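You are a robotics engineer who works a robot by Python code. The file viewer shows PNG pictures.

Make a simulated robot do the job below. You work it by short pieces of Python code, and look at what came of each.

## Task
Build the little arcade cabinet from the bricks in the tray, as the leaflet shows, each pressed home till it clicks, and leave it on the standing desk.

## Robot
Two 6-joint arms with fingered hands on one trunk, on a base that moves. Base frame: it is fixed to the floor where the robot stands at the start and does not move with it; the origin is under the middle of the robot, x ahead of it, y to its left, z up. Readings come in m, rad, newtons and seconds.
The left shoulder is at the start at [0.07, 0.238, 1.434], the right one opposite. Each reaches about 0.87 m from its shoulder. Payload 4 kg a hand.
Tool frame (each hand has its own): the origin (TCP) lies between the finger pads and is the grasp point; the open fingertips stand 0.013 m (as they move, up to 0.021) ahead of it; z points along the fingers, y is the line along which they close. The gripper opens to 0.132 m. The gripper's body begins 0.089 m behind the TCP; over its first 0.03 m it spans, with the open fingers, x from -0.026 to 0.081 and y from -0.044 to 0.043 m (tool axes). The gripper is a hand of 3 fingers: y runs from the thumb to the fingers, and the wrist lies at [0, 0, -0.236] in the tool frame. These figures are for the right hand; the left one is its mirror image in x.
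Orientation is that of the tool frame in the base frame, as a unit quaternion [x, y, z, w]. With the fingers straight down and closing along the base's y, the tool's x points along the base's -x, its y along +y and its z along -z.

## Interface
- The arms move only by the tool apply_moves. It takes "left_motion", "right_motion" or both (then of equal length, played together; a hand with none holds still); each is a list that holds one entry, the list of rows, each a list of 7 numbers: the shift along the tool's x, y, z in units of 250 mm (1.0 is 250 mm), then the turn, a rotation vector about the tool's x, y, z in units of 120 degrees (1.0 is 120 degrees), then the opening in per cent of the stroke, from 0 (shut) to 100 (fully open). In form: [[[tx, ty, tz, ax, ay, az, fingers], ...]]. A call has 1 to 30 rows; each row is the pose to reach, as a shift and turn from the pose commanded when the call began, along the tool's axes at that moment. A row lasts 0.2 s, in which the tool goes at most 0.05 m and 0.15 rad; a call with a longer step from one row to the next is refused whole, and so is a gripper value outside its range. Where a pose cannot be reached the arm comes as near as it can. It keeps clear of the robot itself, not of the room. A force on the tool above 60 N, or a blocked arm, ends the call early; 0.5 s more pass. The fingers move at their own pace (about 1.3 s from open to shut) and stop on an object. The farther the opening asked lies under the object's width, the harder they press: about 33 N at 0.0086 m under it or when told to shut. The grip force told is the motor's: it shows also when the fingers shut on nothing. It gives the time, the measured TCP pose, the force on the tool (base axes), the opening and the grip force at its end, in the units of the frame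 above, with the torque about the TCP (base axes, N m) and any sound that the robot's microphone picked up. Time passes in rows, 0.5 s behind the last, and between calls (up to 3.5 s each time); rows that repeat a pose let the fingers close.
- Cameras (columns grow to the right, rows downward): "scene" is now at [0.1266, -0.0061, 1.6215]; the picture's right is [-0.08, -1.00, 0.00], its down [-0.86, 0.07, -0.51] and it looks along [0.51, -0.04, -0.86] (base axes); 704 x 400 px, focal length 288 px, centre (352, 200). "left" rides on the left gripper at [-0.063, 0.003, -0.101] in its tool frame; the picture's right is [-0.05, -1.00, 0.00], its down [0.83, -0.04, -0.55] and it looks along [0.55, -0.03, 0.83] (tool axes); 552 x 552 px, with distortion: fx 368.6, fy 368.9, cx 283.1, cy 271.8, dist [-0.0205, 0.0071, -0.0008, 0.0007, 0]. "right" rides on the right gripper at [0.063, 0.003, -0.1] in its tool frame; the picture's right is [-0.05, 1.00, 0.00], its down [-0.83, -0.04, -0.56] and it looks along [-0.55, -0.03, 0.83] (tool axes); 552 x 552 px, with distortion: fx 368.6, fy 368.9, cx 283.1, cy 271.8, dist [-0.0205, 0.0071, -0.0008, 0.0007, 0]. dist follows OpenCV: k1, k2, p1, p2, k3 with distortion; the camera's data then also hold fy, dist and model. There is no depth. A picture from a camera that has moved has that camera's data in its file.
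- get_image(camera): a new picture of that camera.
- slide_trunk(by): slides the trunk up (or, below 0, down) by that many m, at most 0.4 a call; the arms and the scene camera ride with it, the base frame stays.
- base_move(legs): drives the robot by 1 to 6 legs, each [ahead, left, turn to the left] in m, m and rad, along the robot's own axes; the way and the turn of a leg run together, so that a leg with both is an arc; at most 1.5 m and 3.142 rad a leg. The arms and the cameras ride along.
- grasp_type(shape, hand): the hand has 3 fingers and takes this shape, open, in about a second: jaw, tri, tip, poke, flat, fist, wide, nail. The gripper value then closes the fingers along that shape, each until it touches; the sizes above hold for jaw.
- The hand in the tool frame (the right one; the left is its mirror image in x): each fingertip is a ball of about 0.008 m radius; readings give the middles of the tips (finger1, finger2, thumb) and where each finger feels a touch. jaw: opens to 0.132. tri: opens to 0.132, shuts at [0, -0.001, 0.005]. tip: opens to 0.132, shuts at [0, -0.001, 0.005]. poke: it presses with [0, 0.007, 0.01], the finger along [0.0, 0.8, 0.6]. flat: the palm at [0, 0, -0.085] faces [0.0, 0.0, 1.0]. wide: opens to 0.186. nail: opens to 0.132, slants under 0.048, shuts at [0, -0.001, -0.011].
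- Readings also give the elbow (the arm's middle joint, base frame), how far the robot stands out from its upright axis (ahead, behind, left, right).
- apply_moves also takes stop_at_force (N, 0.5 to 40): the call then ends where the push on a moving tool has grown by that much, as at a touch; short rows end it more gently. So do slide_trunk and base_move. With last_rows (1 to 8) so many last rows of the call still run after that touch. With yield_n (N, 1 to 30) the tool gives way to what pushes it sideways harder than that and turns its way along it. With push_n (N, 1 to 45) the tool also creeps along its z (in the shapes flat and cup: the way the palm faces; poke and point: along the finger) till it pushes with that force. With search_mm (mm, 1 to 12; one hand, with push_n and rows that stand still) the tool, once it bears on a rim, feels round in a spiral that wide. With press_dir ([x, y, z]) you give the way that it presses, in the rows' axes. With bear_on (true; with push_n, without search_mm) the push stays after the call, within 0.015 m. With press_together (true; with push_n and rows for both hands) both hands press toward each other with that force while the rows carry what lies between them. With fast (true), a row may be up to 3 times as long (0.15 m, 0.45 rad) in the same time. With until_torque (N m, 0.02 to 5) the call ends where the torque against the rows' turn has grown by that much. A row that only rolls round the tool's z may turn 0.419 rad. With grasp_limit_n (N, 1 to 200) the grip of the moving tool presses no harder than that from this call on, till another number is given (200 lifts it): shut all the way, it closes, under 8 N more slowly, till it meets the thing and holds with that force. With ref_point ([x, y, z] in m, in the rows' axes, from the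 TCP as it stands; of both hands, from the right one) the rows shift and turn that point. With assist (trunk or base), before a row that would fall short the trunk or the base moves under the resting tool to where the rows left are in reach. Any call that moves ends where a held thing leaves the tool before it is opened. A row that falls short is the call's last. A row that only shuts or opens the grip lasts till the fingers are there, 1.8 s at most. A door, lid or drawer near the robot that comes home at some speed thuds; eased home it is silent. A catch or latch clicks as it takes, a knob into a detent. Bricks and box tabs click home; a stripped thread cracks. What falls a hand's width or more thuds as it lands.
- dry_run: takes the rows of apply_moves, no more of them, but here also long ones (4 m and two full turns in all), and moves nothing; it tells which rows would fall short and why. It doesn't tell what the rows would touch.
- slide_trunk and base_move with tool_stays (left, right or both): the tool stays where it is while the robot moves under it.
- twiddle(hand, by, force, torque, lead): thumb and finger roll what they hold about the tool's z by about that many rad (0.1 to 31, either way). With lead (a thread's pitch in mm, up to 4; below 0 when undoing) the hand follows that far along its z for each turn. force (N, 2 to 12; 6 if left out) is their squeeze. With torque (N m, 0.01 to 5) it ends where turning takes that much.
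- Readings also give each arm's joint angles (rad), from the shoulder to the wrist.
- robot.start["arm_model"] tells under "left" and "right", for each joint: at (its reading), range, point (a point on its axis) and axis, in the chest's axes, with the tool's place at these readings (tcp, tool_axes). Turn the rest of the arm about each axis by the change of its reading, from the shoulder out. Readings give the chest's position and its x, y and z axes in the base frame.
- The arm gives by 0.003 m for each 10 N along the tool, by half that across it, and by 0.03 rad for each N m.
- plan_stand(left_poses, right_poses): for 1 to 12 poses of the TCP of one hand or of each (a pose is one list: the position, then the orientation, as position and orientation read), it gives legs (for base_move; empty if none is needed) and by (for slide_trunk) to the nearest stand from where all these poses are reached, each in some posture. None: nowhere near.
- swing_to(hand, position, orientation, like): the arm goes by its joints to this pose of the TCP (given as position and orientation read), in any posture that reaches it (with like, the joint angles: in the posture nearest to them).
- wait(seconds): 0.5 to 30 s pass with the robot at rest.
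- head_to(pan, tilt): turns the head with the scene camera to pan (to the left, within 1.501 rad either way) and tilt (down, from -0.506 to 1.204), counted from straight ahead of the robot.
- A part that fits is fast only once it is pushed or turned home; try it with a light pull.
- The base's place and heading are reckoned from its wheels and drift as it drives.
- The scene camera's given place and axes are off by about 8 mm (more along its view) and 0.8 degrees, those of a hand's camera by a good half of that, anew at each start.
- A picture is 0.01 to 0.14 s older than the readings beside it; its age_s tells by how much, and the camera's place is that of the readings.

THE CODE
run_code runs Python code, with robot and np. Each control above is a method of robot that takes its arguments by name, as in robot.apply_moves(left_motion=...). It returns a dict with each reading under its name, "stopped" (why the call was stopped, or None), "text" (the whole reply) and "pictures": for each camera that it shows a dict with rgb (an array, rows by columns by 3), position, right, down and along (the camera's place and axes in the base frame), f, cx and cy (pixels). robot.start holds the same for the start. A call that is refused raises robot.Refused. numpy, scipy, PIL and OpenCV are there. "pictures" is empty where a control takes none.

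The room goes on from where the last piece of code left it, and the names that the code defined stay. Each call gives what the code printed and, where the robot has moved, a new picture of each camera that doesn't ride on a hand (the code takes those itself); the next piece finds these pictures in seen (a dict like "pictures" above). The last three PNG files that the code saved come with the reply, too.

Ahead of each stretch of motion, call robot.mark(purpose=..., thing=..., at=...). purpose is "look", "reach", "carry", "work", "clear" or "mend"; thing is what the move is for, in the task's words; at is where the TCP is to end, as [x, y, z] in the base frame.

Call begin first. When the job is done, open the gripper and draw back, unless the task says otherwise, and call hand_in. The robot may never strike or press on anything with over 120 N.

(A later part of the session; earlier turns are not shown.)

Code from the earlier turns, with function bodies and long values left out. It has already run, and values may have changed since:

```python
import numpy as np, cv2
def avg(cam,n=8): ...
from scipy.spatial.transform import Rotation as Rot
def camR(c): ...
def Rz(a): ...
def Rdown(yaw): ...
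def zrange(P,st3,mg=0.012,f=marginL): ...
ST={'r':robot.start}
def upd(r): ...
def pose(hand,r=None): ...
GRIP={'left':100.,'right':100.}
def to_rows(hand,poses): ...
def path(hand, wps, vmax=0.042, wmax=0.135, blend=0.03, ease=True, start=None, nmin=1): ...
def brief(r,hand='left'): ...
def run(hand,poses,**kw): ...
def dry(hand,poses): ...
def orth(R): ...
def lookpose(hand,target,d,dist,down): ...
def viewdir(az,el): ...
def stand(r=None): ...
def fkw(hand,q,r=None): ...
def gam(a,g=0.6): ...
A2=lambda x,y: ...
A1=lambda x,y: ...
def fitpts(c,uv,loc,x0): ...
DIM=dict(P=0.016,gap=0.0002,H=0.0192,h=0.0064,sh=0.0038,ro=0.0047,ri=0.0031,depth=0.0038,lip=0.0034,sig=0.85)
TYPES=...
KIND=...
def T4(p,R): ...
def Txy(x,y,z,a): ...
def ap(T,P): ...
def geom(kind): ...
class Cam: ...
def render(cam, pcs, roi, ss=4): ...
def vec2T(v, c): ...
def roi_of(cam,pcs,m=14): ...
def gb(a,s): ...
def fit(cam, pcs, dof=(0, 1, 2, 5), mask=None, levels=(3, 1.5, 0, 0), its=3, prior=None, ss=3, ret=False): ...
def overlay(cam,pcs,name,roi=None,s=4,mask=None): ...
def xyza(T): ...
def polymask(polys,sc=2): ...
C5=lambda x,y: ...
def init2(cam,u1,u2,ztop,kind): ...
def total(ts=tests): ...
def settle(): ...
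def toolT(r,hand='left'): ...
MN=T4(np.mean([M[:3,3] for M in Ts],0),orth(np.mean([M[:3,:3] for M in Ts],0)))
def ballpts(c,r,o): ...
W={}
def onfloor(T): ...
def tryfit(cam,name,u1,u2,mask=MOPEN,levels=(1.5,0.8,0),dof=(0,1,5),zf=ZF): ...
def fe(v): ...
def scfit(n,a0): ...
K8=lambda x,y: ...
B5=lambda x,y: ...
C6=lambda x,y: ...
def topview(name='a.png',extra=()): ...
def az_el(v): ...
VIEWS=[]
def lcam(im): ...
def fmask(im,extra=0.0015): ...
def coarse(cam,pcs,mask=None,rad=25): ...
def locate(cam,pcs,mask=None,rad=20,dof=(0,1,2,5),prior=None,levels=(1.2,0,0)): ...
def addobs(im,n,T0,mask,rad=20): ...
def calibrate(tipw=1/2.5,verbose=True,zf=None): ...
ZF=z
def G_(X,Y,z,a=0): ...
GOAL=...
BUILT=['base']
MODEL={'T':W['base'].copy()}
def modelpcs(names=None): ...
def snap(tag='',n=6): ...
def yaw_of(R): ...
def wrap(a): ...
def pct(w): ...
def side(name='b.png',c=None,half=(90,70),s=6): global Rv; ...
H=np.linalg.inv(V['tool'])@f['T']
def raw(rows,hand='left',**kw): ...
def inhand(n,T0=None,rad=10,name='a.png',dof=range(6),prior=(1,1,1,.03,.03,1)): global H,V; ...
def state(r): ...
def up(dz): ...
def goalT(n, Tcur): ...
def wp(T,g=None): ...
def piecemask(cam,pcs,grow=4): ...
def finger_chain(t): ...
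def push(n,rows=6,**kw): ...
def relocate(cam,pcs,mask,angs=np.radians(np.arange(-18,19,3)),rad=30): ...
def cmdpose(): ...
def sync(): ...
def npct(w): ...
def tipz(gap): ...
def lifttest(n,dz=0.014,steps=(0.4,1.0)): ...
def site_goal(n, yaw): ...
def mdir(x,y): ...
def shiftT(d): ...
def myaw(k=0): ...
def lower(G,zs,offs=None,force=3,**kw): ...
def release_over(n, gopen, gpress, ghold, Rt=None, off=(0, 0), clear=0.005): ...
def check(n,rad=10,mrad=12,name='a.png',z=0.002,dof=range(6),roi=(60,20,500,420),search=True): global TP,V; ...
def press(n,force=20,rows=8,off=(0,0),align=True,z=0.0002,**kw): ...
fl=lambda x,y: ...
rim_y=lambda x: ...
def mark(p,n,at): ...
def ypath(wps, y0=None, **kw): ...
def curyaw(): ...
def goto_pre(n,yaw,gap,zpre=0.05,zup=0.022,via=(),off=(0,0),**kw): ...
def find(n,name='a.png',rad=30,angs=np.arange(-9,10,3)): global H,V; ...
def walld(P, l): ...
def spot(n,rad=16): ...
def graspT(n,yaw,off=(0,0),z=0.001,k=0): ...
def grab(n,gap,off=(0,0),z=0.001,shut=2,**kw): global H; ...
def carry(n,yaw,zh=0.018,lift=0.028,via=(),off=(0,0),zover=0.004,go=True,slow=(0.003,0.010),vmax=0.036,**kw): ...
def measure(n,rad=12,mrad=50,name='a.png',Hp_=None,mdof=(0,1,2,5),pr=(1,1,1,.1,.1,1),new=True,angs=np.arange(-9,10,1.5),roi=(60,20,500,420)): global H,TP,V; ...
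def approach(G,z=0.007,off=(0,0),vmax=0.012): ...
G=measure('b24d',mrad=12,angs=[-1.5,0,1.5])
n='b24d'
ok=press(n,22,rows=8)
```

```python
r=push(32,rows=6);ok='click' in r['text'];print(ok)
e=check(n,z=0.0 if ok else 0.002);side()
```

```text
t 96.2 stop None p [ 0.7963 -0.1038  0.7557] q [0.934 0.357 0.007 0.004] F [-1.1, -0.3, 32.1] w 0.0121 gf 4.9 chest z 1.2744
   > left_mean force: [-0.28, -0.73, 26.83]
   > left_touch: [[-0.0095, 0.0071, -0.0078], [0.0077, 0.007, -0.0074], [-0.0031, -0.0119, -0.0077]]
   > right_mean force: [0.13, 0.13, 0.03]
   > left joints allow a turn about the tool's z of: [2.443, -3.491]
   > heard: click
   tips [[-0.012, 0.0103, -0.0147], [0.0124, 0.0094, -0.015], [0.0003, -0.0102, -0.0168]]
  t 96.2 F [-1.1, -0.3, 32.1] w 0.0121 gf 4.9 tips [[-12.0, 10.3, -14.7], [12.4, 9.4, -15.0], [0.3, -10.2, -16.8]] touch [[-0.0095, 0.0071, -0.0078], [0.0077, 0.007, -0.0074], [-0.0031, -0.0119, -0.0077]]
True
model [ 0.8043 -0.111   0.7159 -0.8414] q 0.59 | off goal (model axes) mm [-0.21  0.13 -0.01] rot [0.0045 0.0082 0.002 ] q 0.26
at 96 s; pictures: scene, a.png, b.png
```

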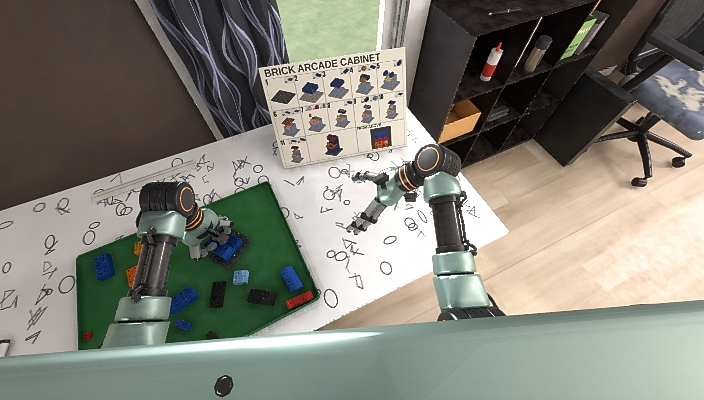

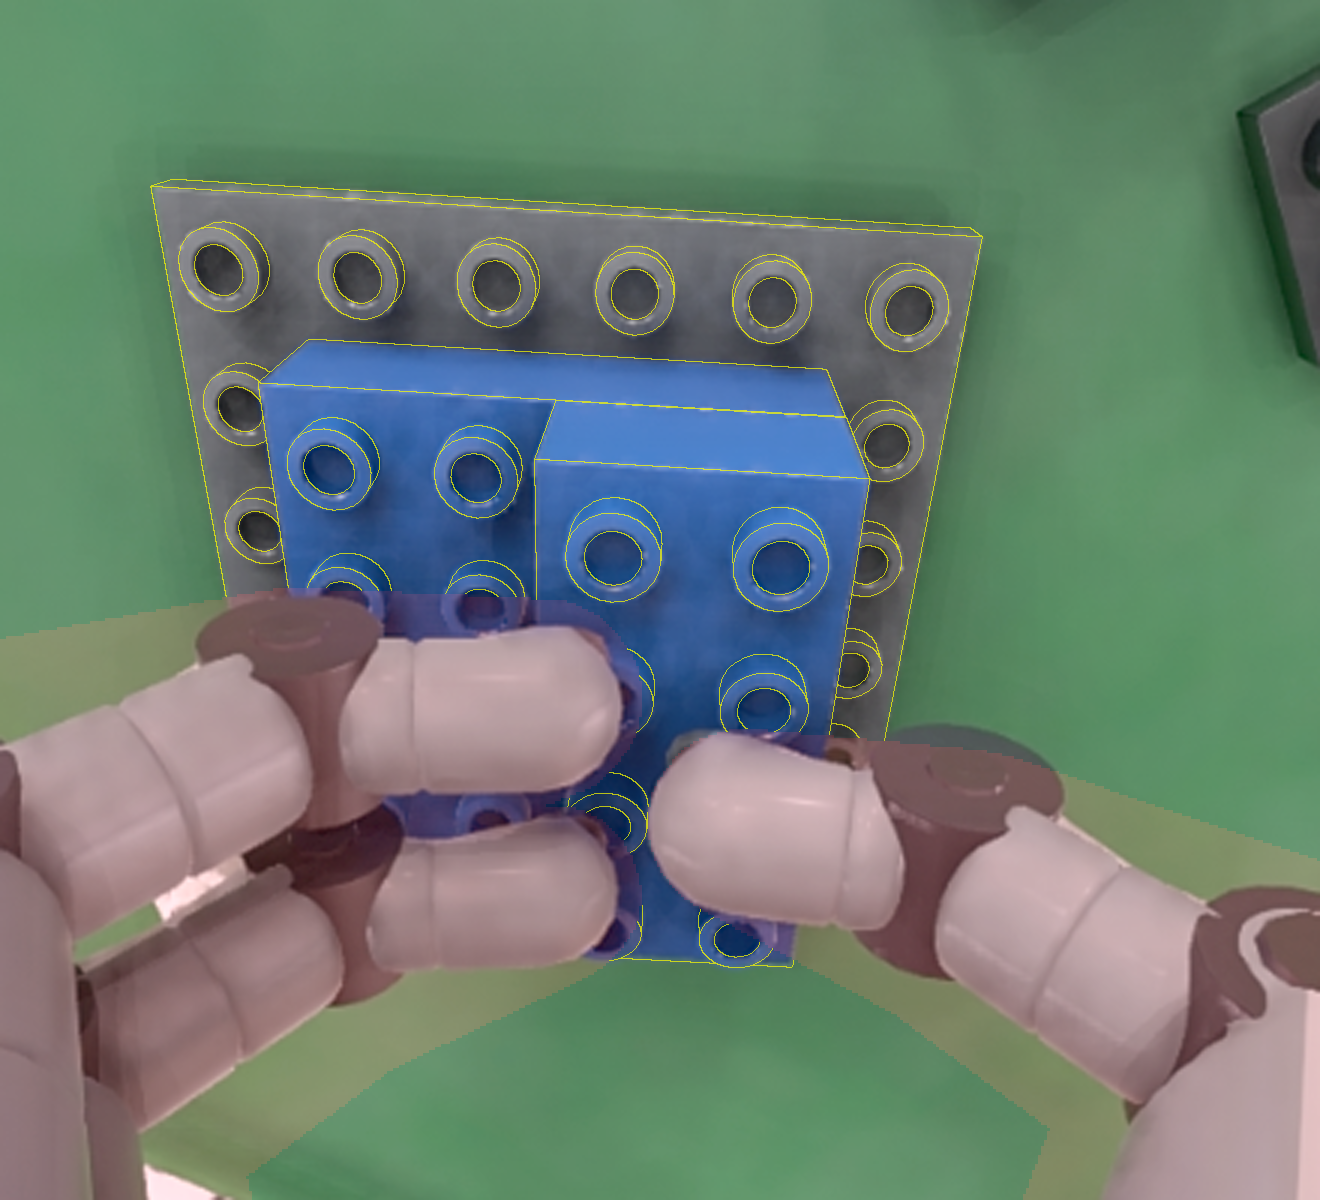

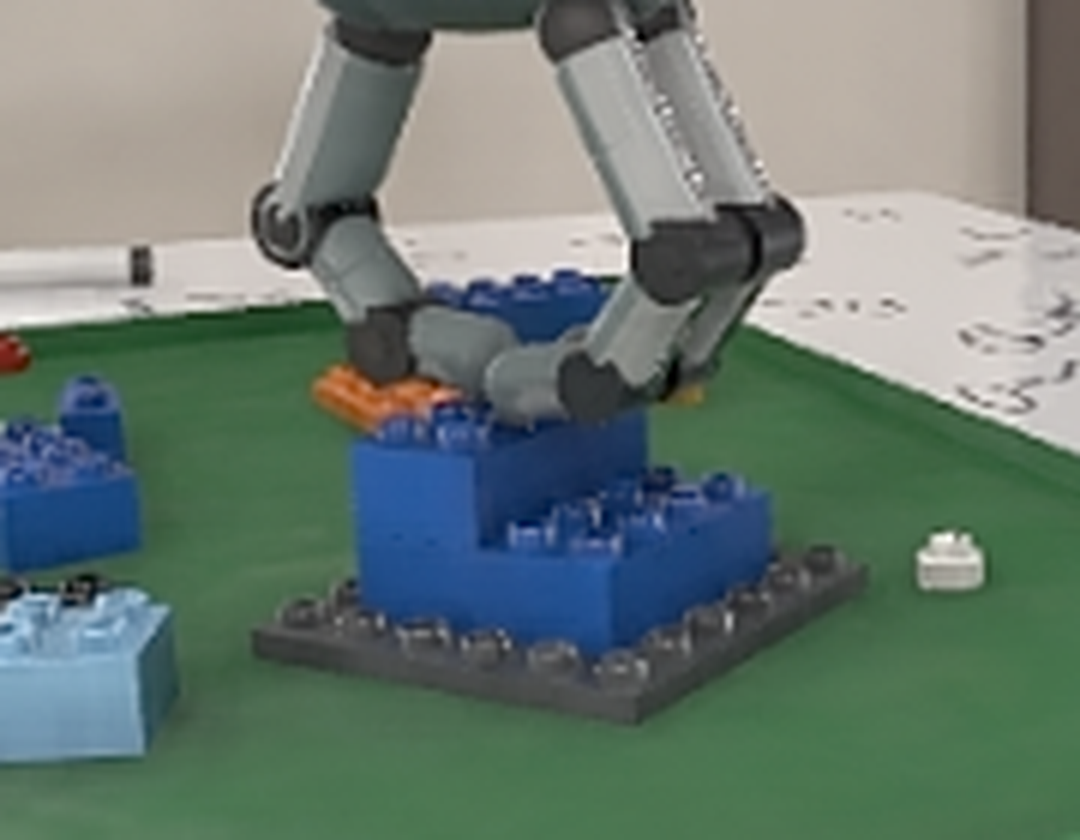

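```python
BUILT.append('b24d')
def mtop(names=None):
    return MODEL['T'][2,3]+max(GOAL[b][2,3]+DIM[TYPES[KIND[b]][2]] for b in (names or BUILT))+0.004
def goto_pre(n,yaw,gap,zpre=0.05,zclear=None,via=(),off=(0,0),go=True,ropen=0.055,**kw):
    p0,R0_=sync();y0=curyaw();a=xyza(W[n]);pre=np.array([a[0]+off[0],a[1]+off[1],ZF+zpre]);g0=GRIP['left']
    zc=mtop()+0.010 if zclear is None else zclear
    ex=tipz(gap)+0.011
    d=(pre-p0)[:2];L=np.linalg.norm(d);u=d/L;zt=max(zc+0.006+ex*0.5,pre[2])
    Rl=Rdown(y0);pc=pose('left')[0]
    z1=max(p0[2]+0.002,min(p0[2]+0.008,zc))
    ps=[(np.array([*p0[:2],z1]),Rl,g0)]
    wps=[(np.array([*p0[:2],max(zc+0.004,z1+0.004)]),y0,g0),(np.array([*(p0[:2]+u*min(0.03,L/3)),zt]),y0+(yaw-y0)*0.1,g0)]
    if zt>pre[2]+0.008 and L>0.12 and not len(via): wps.append((np.array([*(p0[:2]+u*0.10),zt]),y0+(yaw-y0)*0.10/L,g0+(pct(gap)-g0)*0.45))
    wps+=list(via)+[(pre,yaw,pct(gap))]
    out=[];p,y,g=ps[-1][0],y0,g0
    for pb,yb,gb_ in wps:
        k=int(abs(yb-y)/2.5)+1
        for i in range(1,k+1): out.append((p+(np.array(pb)-p)*i/k,Rdown(y+(yb-y)*i/k),g+(gb_-g)*i/k))
        p,y,g=np.array(pb),yb,gb_
    ps+=path('left',out,start=ps[-1][:2],blend=0.007,vmax=0.038)
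    t=dry('left',ps[:30])
    if 'short' in t or len(ps)>30 or not go: print(len(ps),t);return ps
    mark('reach',n,pre);r=run('left',ps,**kw);state(r);return r
ps=goto_pre('b24e',-1.357,0.064,go=False)
for p,R,g in ps: print(p,round(yaw_of(R),3),round(g,1))
print(mtop())
```

```text
commanded - measured [-0.0029  0.0002 -0.0147]
12 every row is in reach
left fingertips at the last pose, as now bent (base frame): [[0.864, 0.189, 0.782], [0.858, 0.213, 0.782], [0.842, 0.197, 0.784]]
[ 0.7968 -0.1017  0.7638] -2.415 6.8
[ 0.7973 -0.0994  0.778 ] -2.411 6.8
[ 0.8021 -0.074   0.7853] -2.315 6.8
[ 0.8085 -0.0401  0.7859] -2.197 15.6
[ 0.8149 -0.0061  0.7859] -2.078 24.8
[0.8212 0.0275 0.783 ] -1.96 29.1
[0.8276 0.0611 0.7798] -1.842 32.9
[0.8339 0.0947 0.7766] -1.724 36.7
[0.8403 0.1284 0.7734] -1.605 40.5
[0.8466 0.162  0.7702] -1.487 44.3
[0.8514 0.1872 0.7678] -1.398 47.2
[0.8536 0.1989 0.7667] -1.357 48.5
0.7647452911458096
at 96 s; pictures: scene
```

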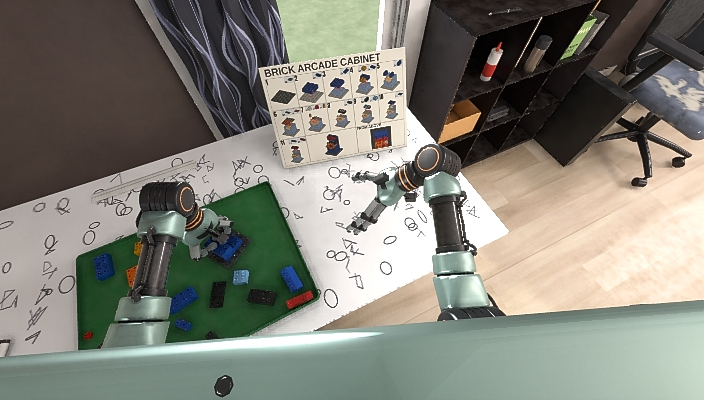

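```python
def sync():
    r=dict(ST['r'])
    if 'meas' in r: return np.array(r['meas']),pose('left')[1]
    d=cmdpose();print('commanded - measured',d);p,R=pose('left')
    if np.linalg.norm(d)>0.002:
        r['meas']=list(p);r['left_position']=list(p+d);ST['r']=r
    return p,R
def snap(tag='',n=6):
    im=avg('left',n);im['r']=dict(ST['r']);im['tag']=tag;VIEWS.append(im)
    T=T4(im['position'],camR(im))@np.linalg.inv(MN);im['tool']=T
    r=dict(ST['r']);r.pop('meas',None);r['left_position']=list(T[:3,3]);r['left_orientation']=list(Rot.from_matrix(T[:3,:3]).as_quat());ST['r']=r
    return im
_=snap(n=1)
n='b24e'
r=goto_pre(n,-1.357,0.064)
find(n)
```

```text
commanded - measured [-0.0029  0.0002 -0.0147]
t 99.7 stop None p [0.8491 0.1978 0.7679] q [ 0.625  0.781  0.    -0.006] F [0.5, -1.1, 0.5] w 0.0636 gf 0.1 chest z 1.274
   > left joints allow a turn about the tool's z of: [2.967, -2.793]
  t 99.7 F [0.5, -1.1, 0.5] w 0.0636 gf 0.1 tips [[-12.5, 40.5, -0.2], [11.4, 39.3, 0.2], [0.2, -40.8, -1.3]] touch None
b24e [ 0.8523  0.1962  0.7166 -2.9303] was [ 0.8536  0.1989  0.7167 -2.9271] q 0.73 sig [0.     0.     0.0001 0.0005]
at 100 s; pictures: scene, a.png
```

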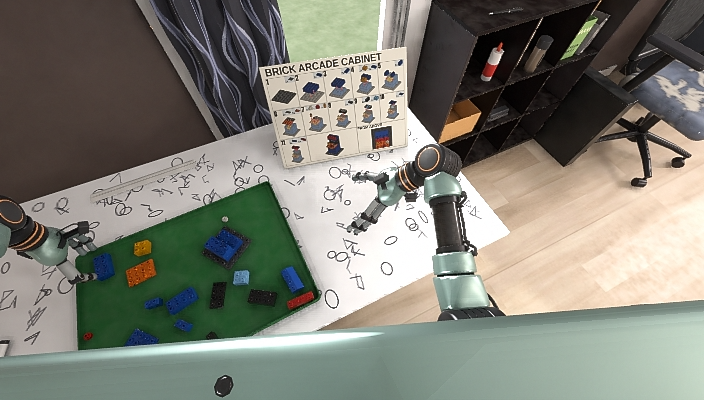

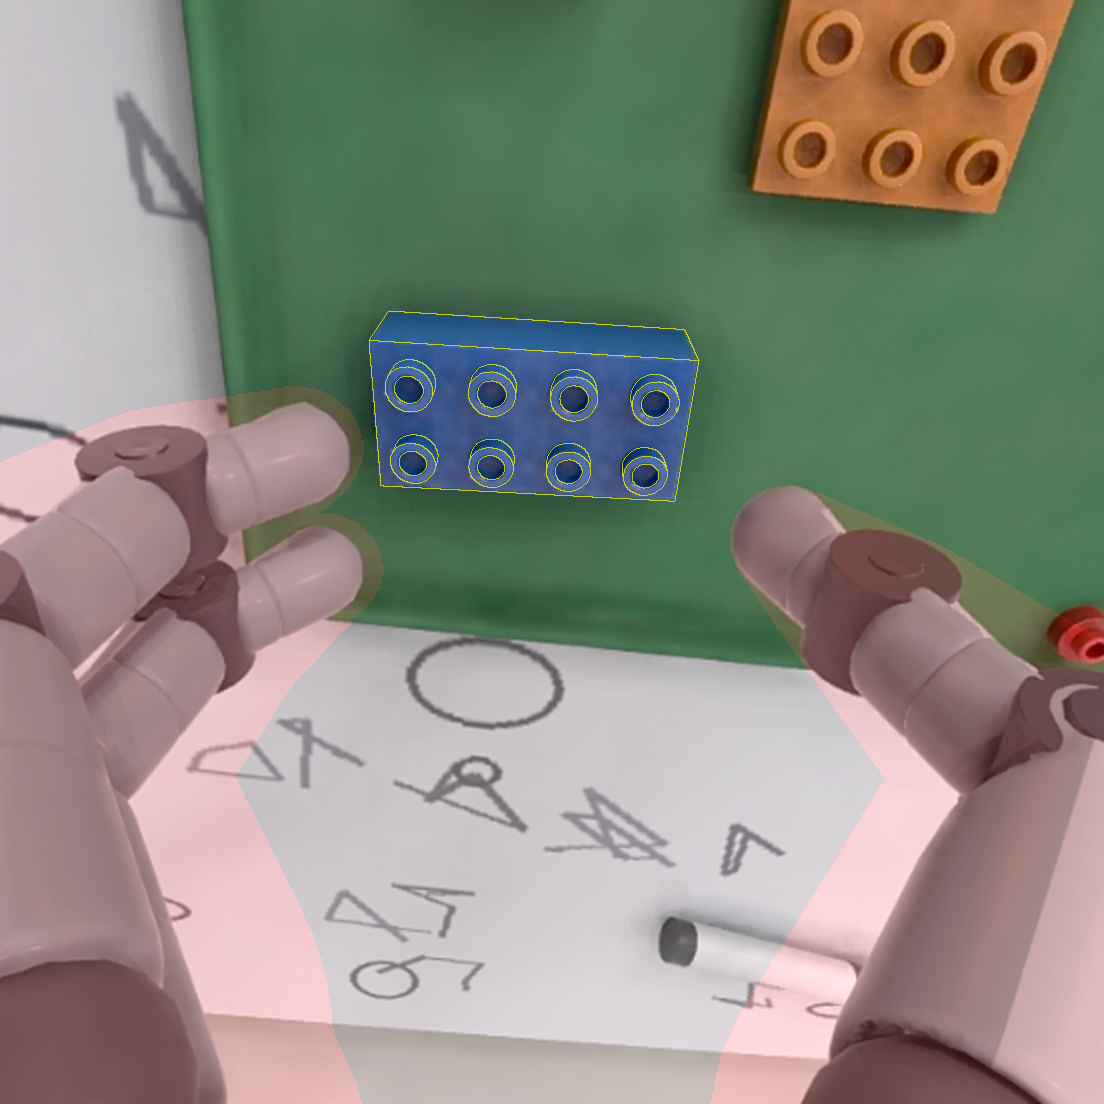

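```python
def grab_ends(n,off=(-0.002,0),gap=0.064,gaps=(0.060,0.056,0.052,0.048),zb=0.0118,**kw):
    global H
    p0,R0_=sync();Tg=graspT(n,curyaw(),off,zb+tipz(gap));R=Tg[:3,:3]
    mid=Tg[:3,3]+[0,0,min(0.026,(p0[2]-Tg[2,3])*0.6)]
    ps=path('left',[(mid,R,pct(gap)),(Tg[:3,3],R,pct(gap))],vmax=0.02,blend=0.008)
    for w in gaps: ps.append((np.array([*Tg[:2,3],ZF+zb+tipz(w)]),R,pct(w)))
    ps+=[(ps[-1][0],R,0)]
    mark('reach',n,ps[-1][0]);r=run('left',ps,grasp_limit_n=5,**kw);state(r);H=np.linalg.inv(T4(ps[-1][0],R))@W[n];return r
r=grab_ends(n)
T=inhand(n);
```

```text
commanded - measured [ 0.0042  0.0009 -0.0009]
t 102.0 stop None p [0.8558 0.1935 0.7212] q [0.629 0.777 0.    0.   ] F [2.4, -0.2, 5.3] w 0.0589 gf 5.1 chest z 1.2746
   > left joints allow a turn about the tool's z of: [2.967, -2.967]
  t 102.0 F [2.4, -0.2, 5.3] w 0.0589 gf 5.1 tips [[-11.3, 36.1, -4.3], [11.5, 36.6, -4.1], [0.5, -36.0, -3.6]] touch None
in tool [0.0022 0.0014 0.0056] tilt [-0.0138  0.0028] yaw -1.5703 world [ 0.8553  0.1981  0.7168 -2.9321] q 0.7
at 102 s; pictures: scene, a.png
```

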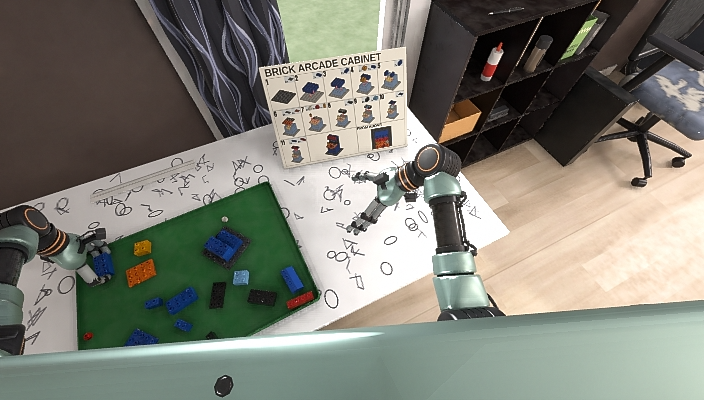

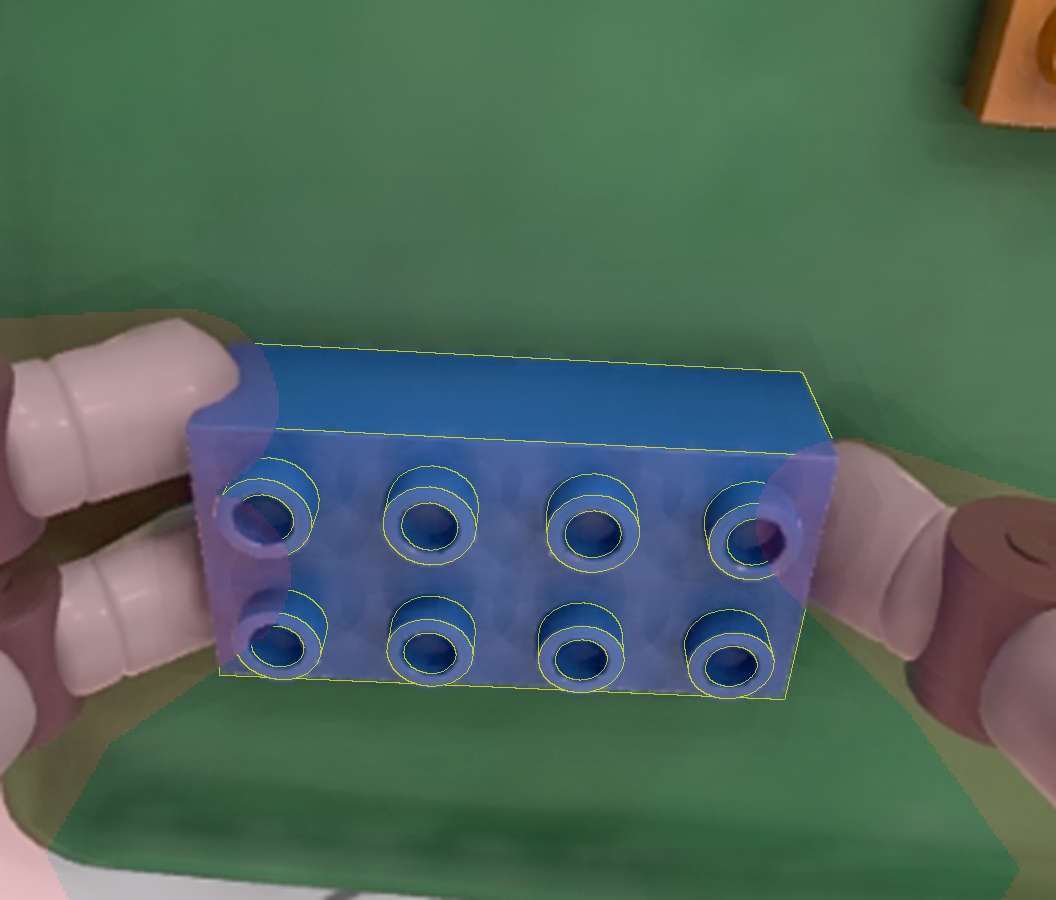

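```python
r=carry(n,myaw(0),zh=0.029,off=(0.002,0),slow=(0.003,0.007,0.014))
G=measure(n,rad=24,mrad=50);side()
```

```text
commanded - measured [-0.0007 -0.0018 -0.0053]
t 106.2 stop None p [ 0.8177 -0.1259  0.7775] q [0.407 0.913 0.    0.006] F [0.5, 0.0, 0.5] w 0.0565 gf 4.6 chest z 1.2741
   > left_touch: [[-0.0118, 0.032, -0.0045], [0.0121, 0.0323, -0.0046], [-0.0001, -0.0308, -0.0058]]
   > left joints allow a turn about the tool's z of: [4.014, -1.92]
  t 106.2 F [0.5, 0.0, 0.5] w 0.0565 gf 4.6 tips [[-11.9, 34.9, -4.2], [12.4, 35.9, -5.7], [-1.1, -34.9, -6.3]] touch [[-0.0118, 0.032, -0.0045], [0.0121, 0.0323, -0.0046], [-0.0001, -0.0308, -0.0058]]
held: in tool [0.002  0.0009 0.0038] tilt [-0.0116  0.0134] q 0.55
model [ 0.804  -0.1132  0.7172 -0.839 ] moved [-0.0003 -0.0022  0.0013  0.0024] q 0.57 sig [0.     0.     0.     0.0005]
piece vs goal (model axes) mm [ 1.    1.33 30.77] rot [-0.0102 -0.0028  0.0008]
at 106 s; pictures: scene, a.png, b.png
```

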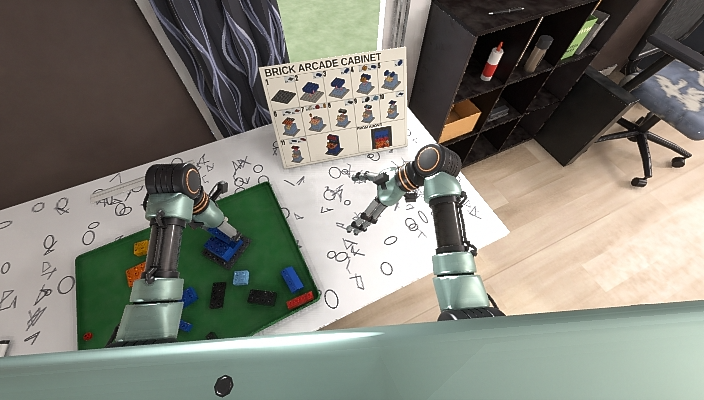

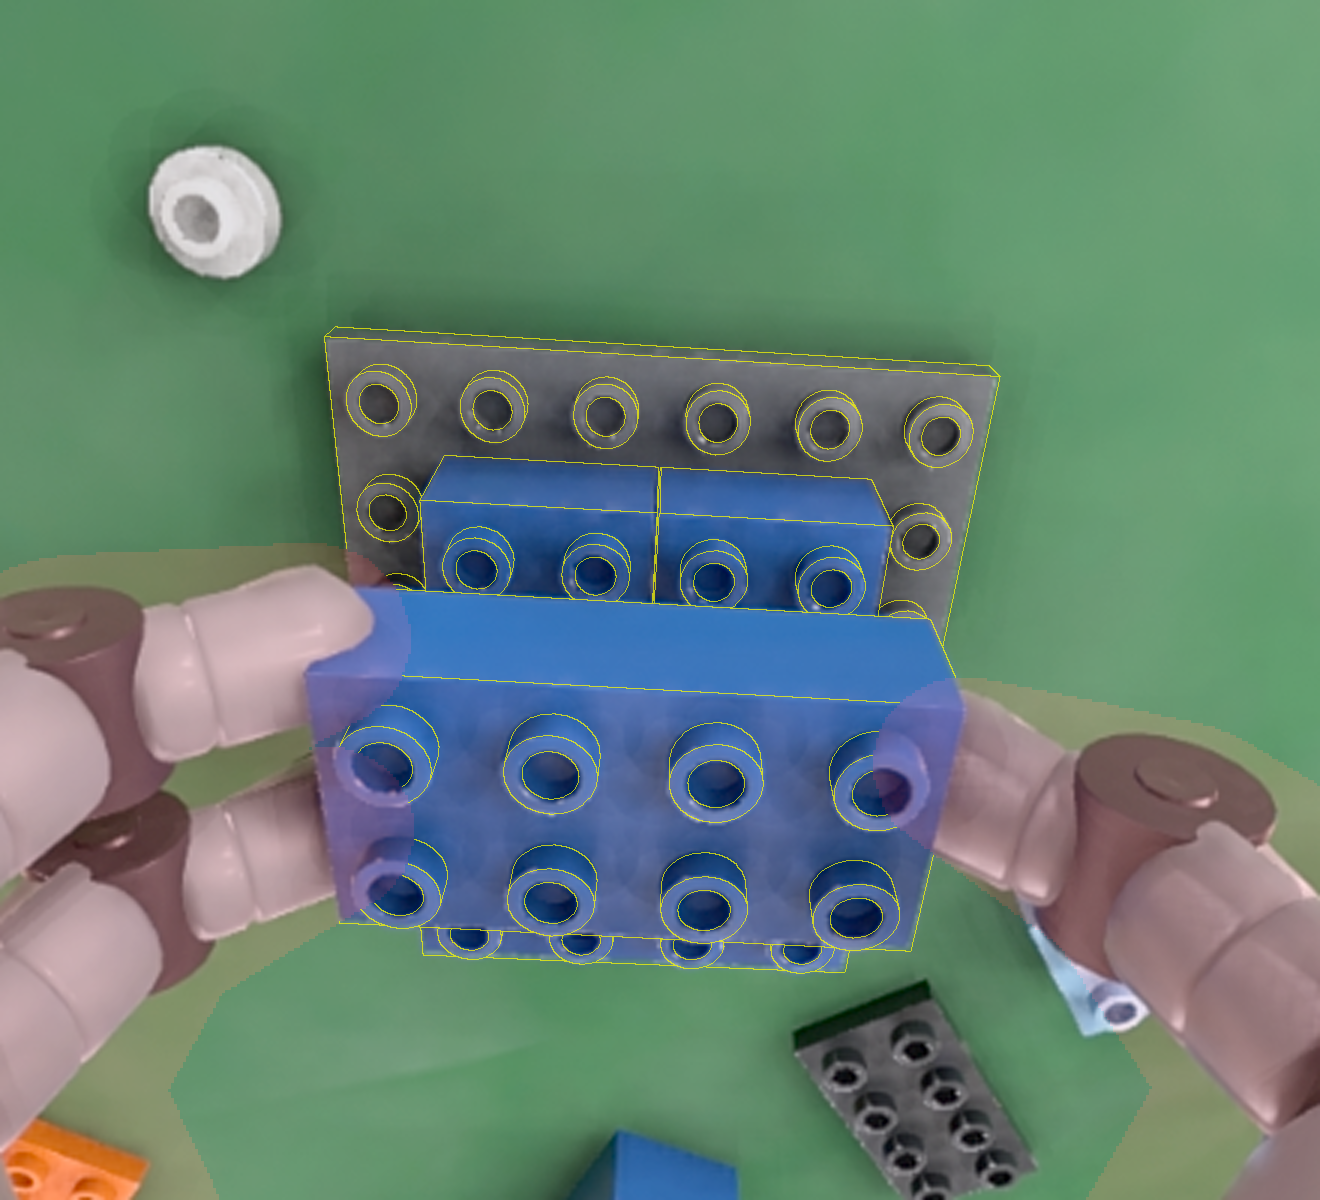

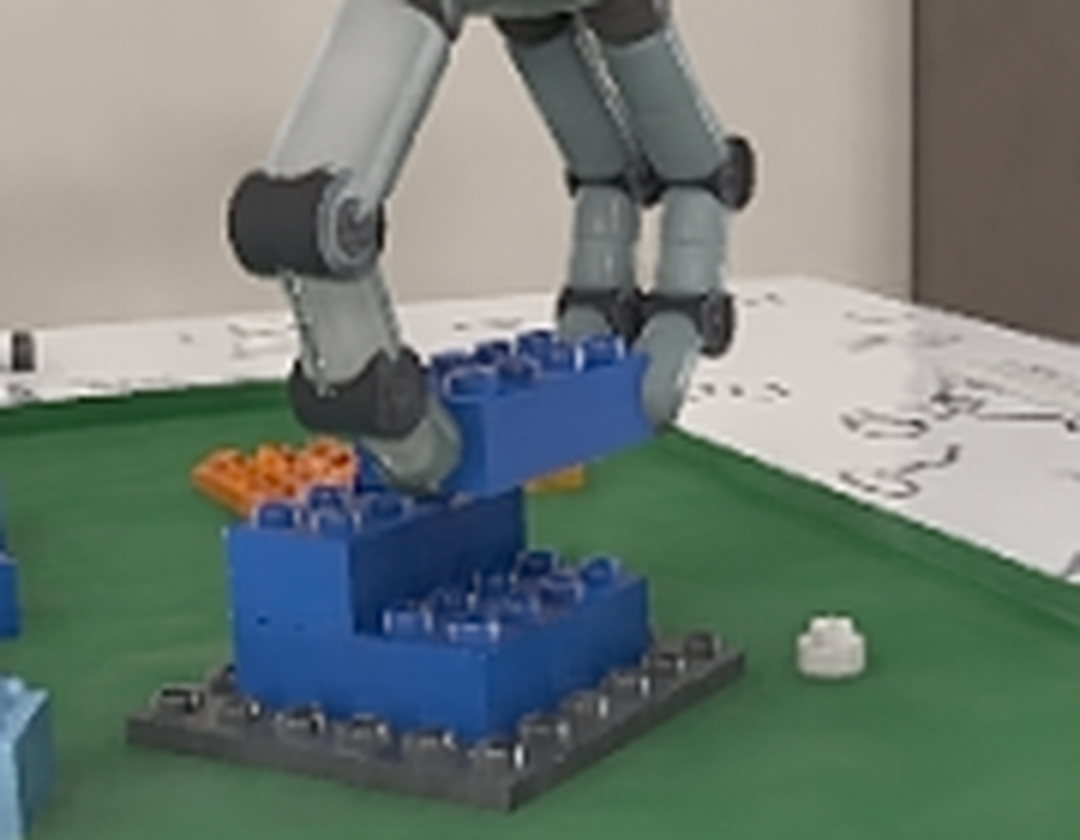

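```python
r=lower(G,[0.027,0.022,0.016,0.011,0.0075],offs=[(0.0016,0),(0.0018,0),(0.0016,0),(0.0012,0),(0.0008,0)],force=3)
G=measure(n,mrad=12,angs=[-1.5,0,1.5])
```

```text
t 107.6 stop None p [ 0.8166 -0.1292  0.7529] q [0.406 0.914 0.004 0.005] F [0.2, -0.4, -0.3] w 0.0565 gf 5.1 chest z 1.2741
   > left_touch: [[-0.0118, 0.0318, -0.0053], [0.0113, 0.032, -0.0048], [-0.0003, -0.0313, -0.0062]]
   > left joints allow a turn about the tool's z of: [4.014, -1.92]
  t 107.6 F [0.2, -0.4, -0.3] w 0.0565 gf 5.1 tips [[-11.9, 34.9, -4.2], [12.4, 35.9, -5.7], [-1.1, -34.9, -6.3]] touch [[-0.0118, 0.0318, -0.0053], [0.0113, 0.032, -0.0048], [-0.0003, -0.0313, -0.0062]]
held: in tool [0.0023 0.0008 0.004 ] tilt [-0.0158  0.015 ] q 0.58
model [ 0.8042 -0.1128  0.7171 -0.8403] moved [ 0.0001  0.0004 -0.0001 -0.0013] q 0.67 sig [0.     0.     0.     0.0003]
piece vs goal (model axes) mm [ 1.79 -0.18  6.84] rot [-0.0032  0.0076  0.0041]
at 108 s; pictures: scene, a.png
```

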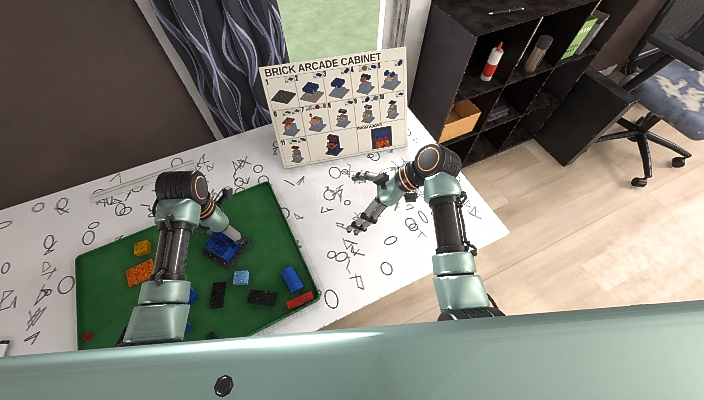

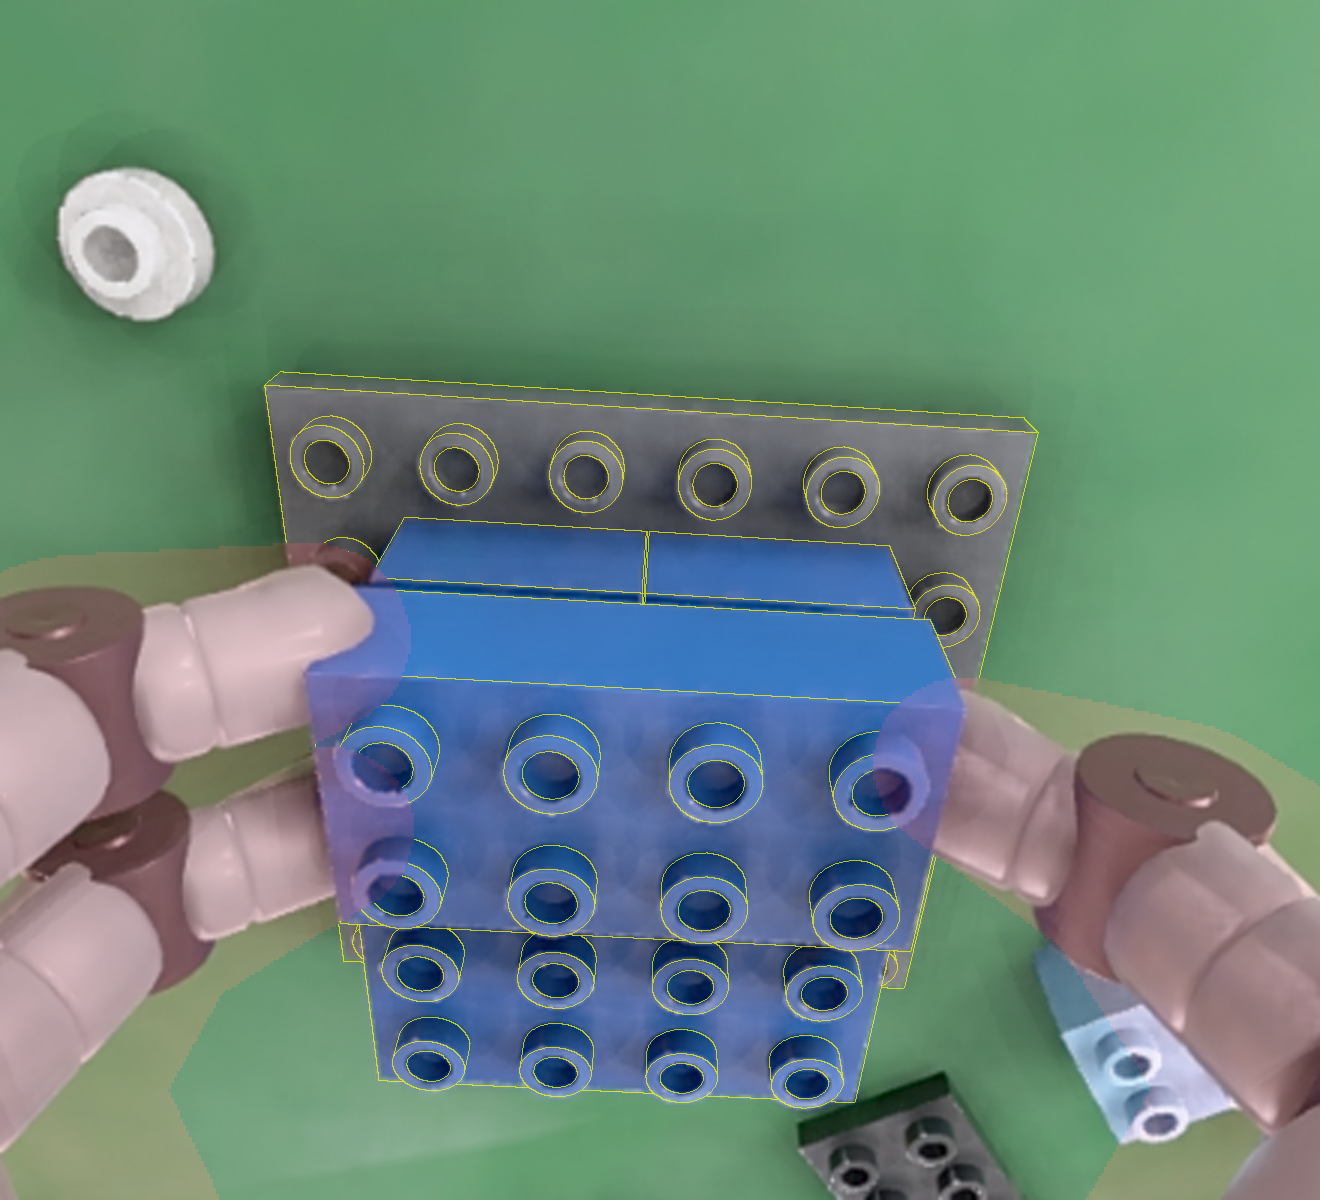

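```python
r=lower(G,[0.0062,0.0047,0.0033,0.0022],offs=[(0.0003,0),(0,0),(0,0),(0,0)])
mark('work',n,G[:3,3]+[0,0,0.023])
TP=up(0.003)@G
r=release_over(n,0.068,0.020,0.056,off=(0.001,0))
e=check(n,z=0.0028);side()
```

```text
t 108.7 stop None p [ 0.8167 -0.1265  0.7479] q [0.407 0.913 0.004 0.008] F [-0.8, -0.2, 1.1] w 0.0563 gf 4.9 chest z 1.2741
   > left_touch: [[-0.0124, 0.0325, -0.005], [0.0114, 0.0319, -0.0049], [-0.0003, -0.0322, -0.0062]]
   > left joints allow a turn about the tool's z of: [4.014, -1.92]
  t 108.7 F [-0.8, -0.2, 1.1] w 0.0563 gf 4.9 tips [[-11.9, 34.9, -4.2], [12.4, 35.9, -5.7], [-1.1, -34.9, -6.3]] touch [[-0.0124, 0.0325, -0.005], [0.0114, 0.0319, -0.0049], [-0.0003, -0.0322, -0.0062]]
commanded - measured [-0.0013 -0.     -0.0001]
t 111.0 stop None p [ 0.8159 -0.1238  0.7713] q [ 0.411  0.912 -0.001  0.004] F [0.5, 0.2, 0.3] w 0.0257 gf 3.8 chest z 1.2741
   > left joints allow a turn about the tool's z of: [4.014, -1.92]
  t 111.0 F [0.5, 0.2, 0.3] w 0.0257 gf 3.8 tips [[-12.5, 19.1, -10.8], [12.4, 19.1, -11.4], [0.6, -23.1, -12.7]] touch None
model [ 0.8039 -0.1124  0.7174 -0.8436] q 0.67 | off goal (model axes) mm [-0.51  0.13  3.48] rot [ 0.0068 -0.0033  0.0004] q 0.52
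at 111 s; pictures: scene, a.png, b.png
```

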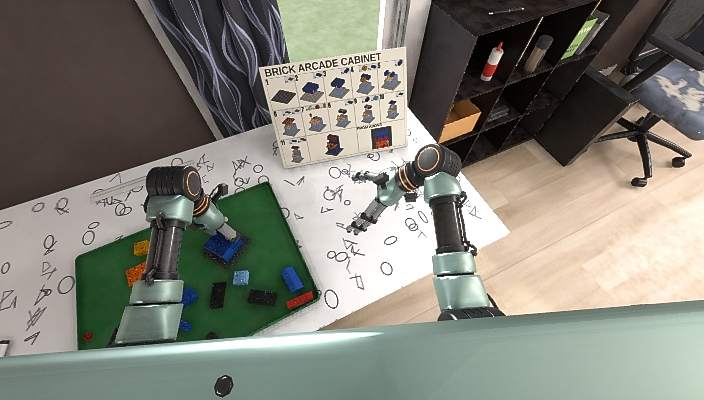

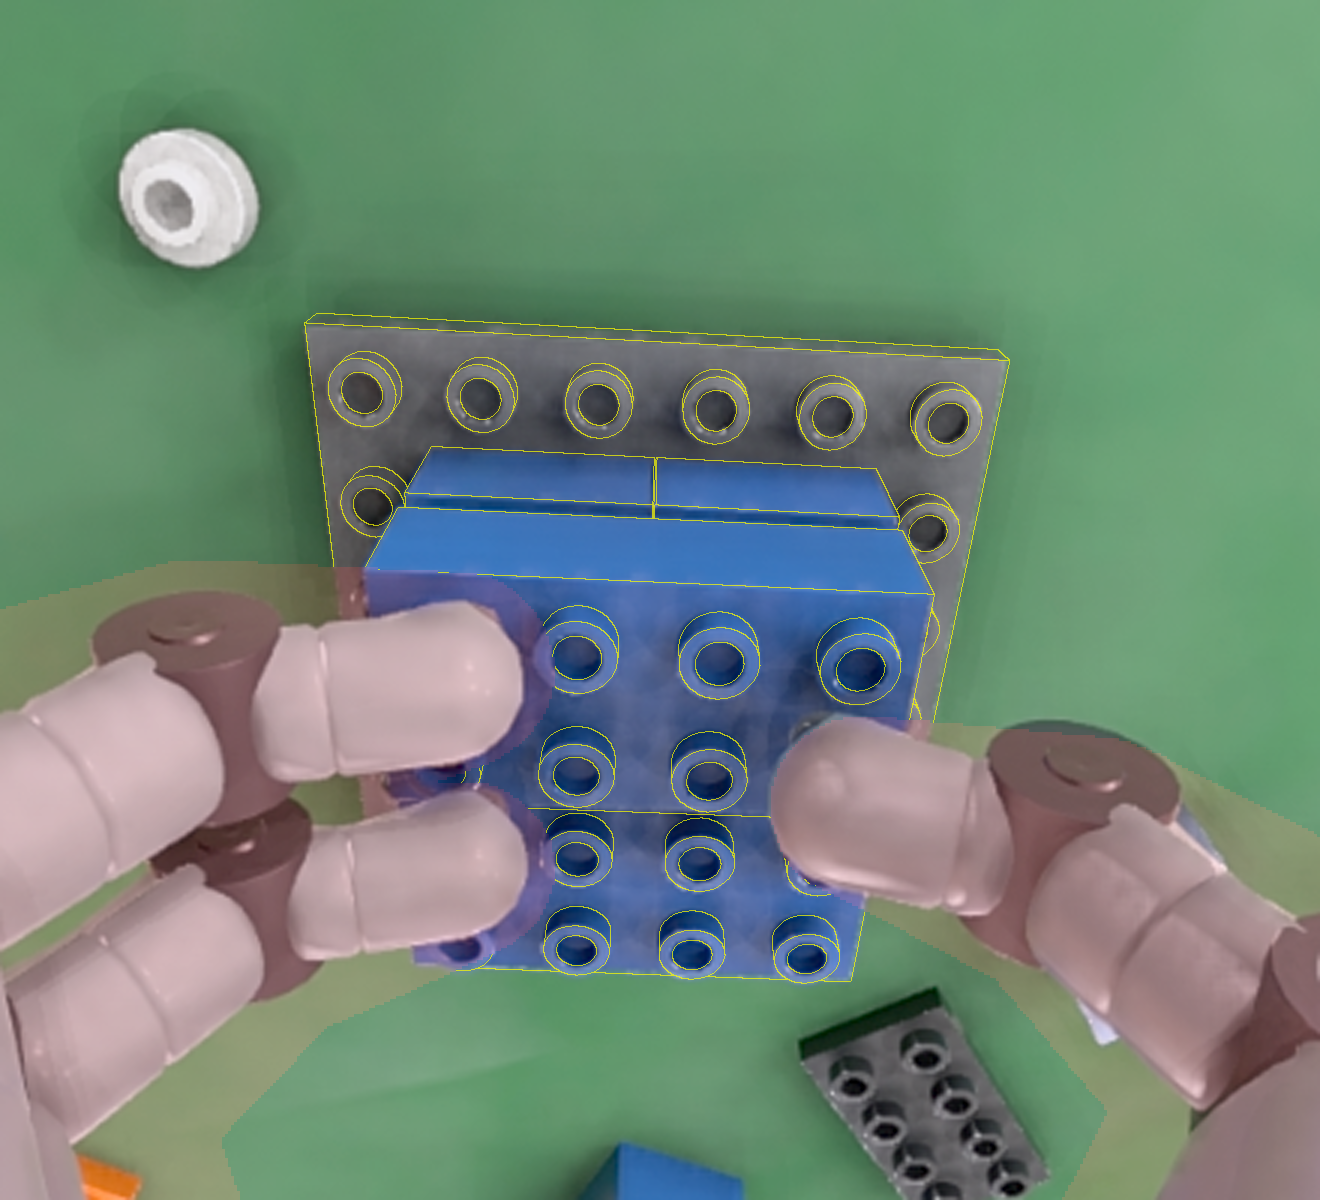

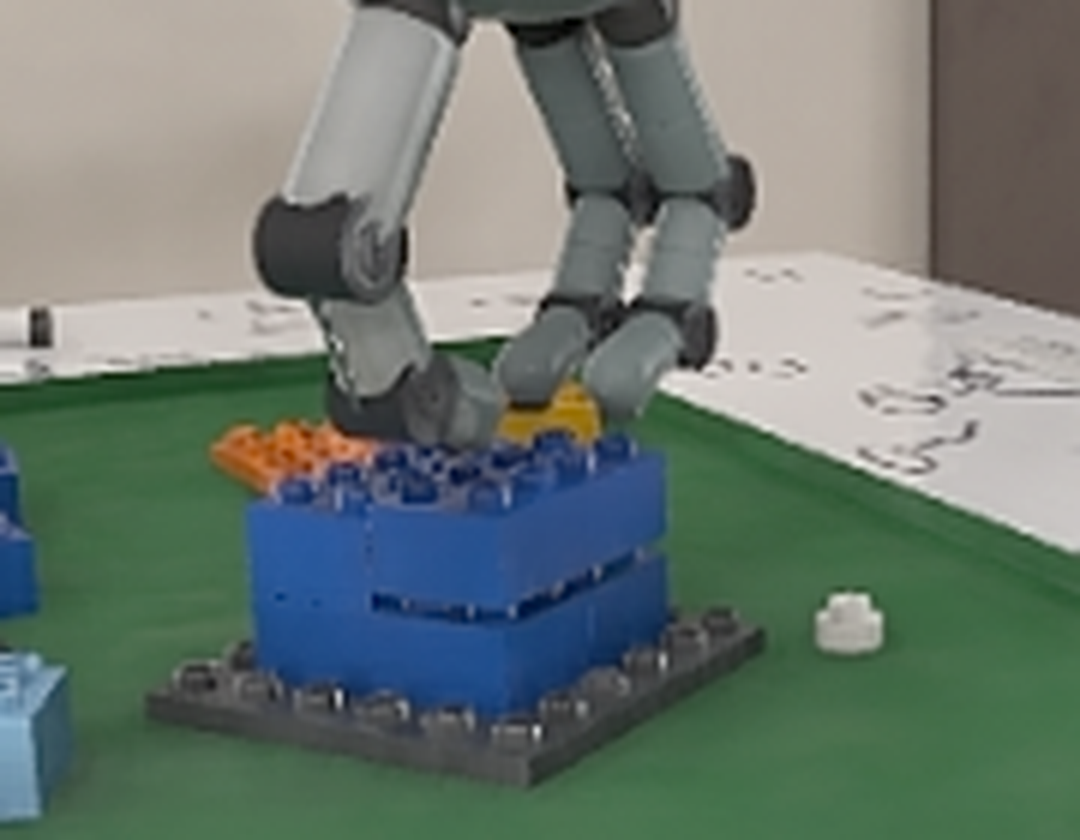

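```python
def press(n,force=30,rows=9,off=(0,0),tol=0.003,**kw):
    G=goalT(n,TP);hgt=DIM[TYPES[KIND[n]][2]];p0,R0_=pose('left')
    Rt=Rdown(min((xyza(G)[3]+k*np.pi/2 for k in range(-4,5)),key=lambda a:abs(wrap(a-yaw_of(R0_)))))
    c=np.array([*(G[:2,3]+mdir(*off)[:2]),TP[2,3]+hgt+0.004+0.0012])+Rt@np.array([0,0.0008,0])
    print('press point off by',np.round((c-p0)*1000,1))
    if np.linalg.norm((c-p0)[:2])>tol or p0[2]-c[2]>0.008:
        run('left',path('left',[(c,Rt,GRIP['left'])],vmax=0.012,wmax=0.1))
    r=push(force,rows=rows,**kw)
    return 'click' in r['text']
ok=press(n,32,rows=10,off=(0.001,0));print(ok)
e=check(n,z=0.0 if ok else 0.002);side()
```

```text
press point off by [ 1.3 -0.2 -1.2]
t 113.5 stop None p [ 0.8164 -0.125   0.7592] q [0.412 0.911 0.002 0.01 ] F [-7.3, 2.9, 33.7] w 0.0202 gf 0.1 chest z 1.2737
   > left_mean force: [-3.15, 1.69, 22.81]
   > left_touch: [[-0.0065, 0.0117, -0.0037], [0.0113, 0.0115, -0.0043], [-0.0057, -0.014, -0.0036]]
   > right_mean force: [-0.1, 0.12, -0.05]
   > left joints allow a turn about the tool's z of: [4.014, -1.92]
   > heard: click
   tips [[-0.0119, 0.0169, -0.0115], [0.0119, 0.0167, -0.0122], [0.0002, -0.0182, -0.0134]]
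  t 113.5 F [-7.3, 2.9, 33.7] w 0.0202 gf 0.1 tips [[-11.9, 16.9, -11.5], [11.9, 16.7, -12.2], [0.2, -18.2, -13.4]] touch [[-0.0065, 0.0117, -0.0037], [0.0113, 0.0115, -0.0043], [-0.0057, -0.014, -0.0036]]
True
model [ 0.8046 -0.1131  0.7176 -0.8427] q 0.66 | off goal (model axes) mm [-0.64  0.12 -0.24] rot [0.0002 0.0208 0.0031] q 0.35
at 113 s; pictures: scene, a.png, b.png
```

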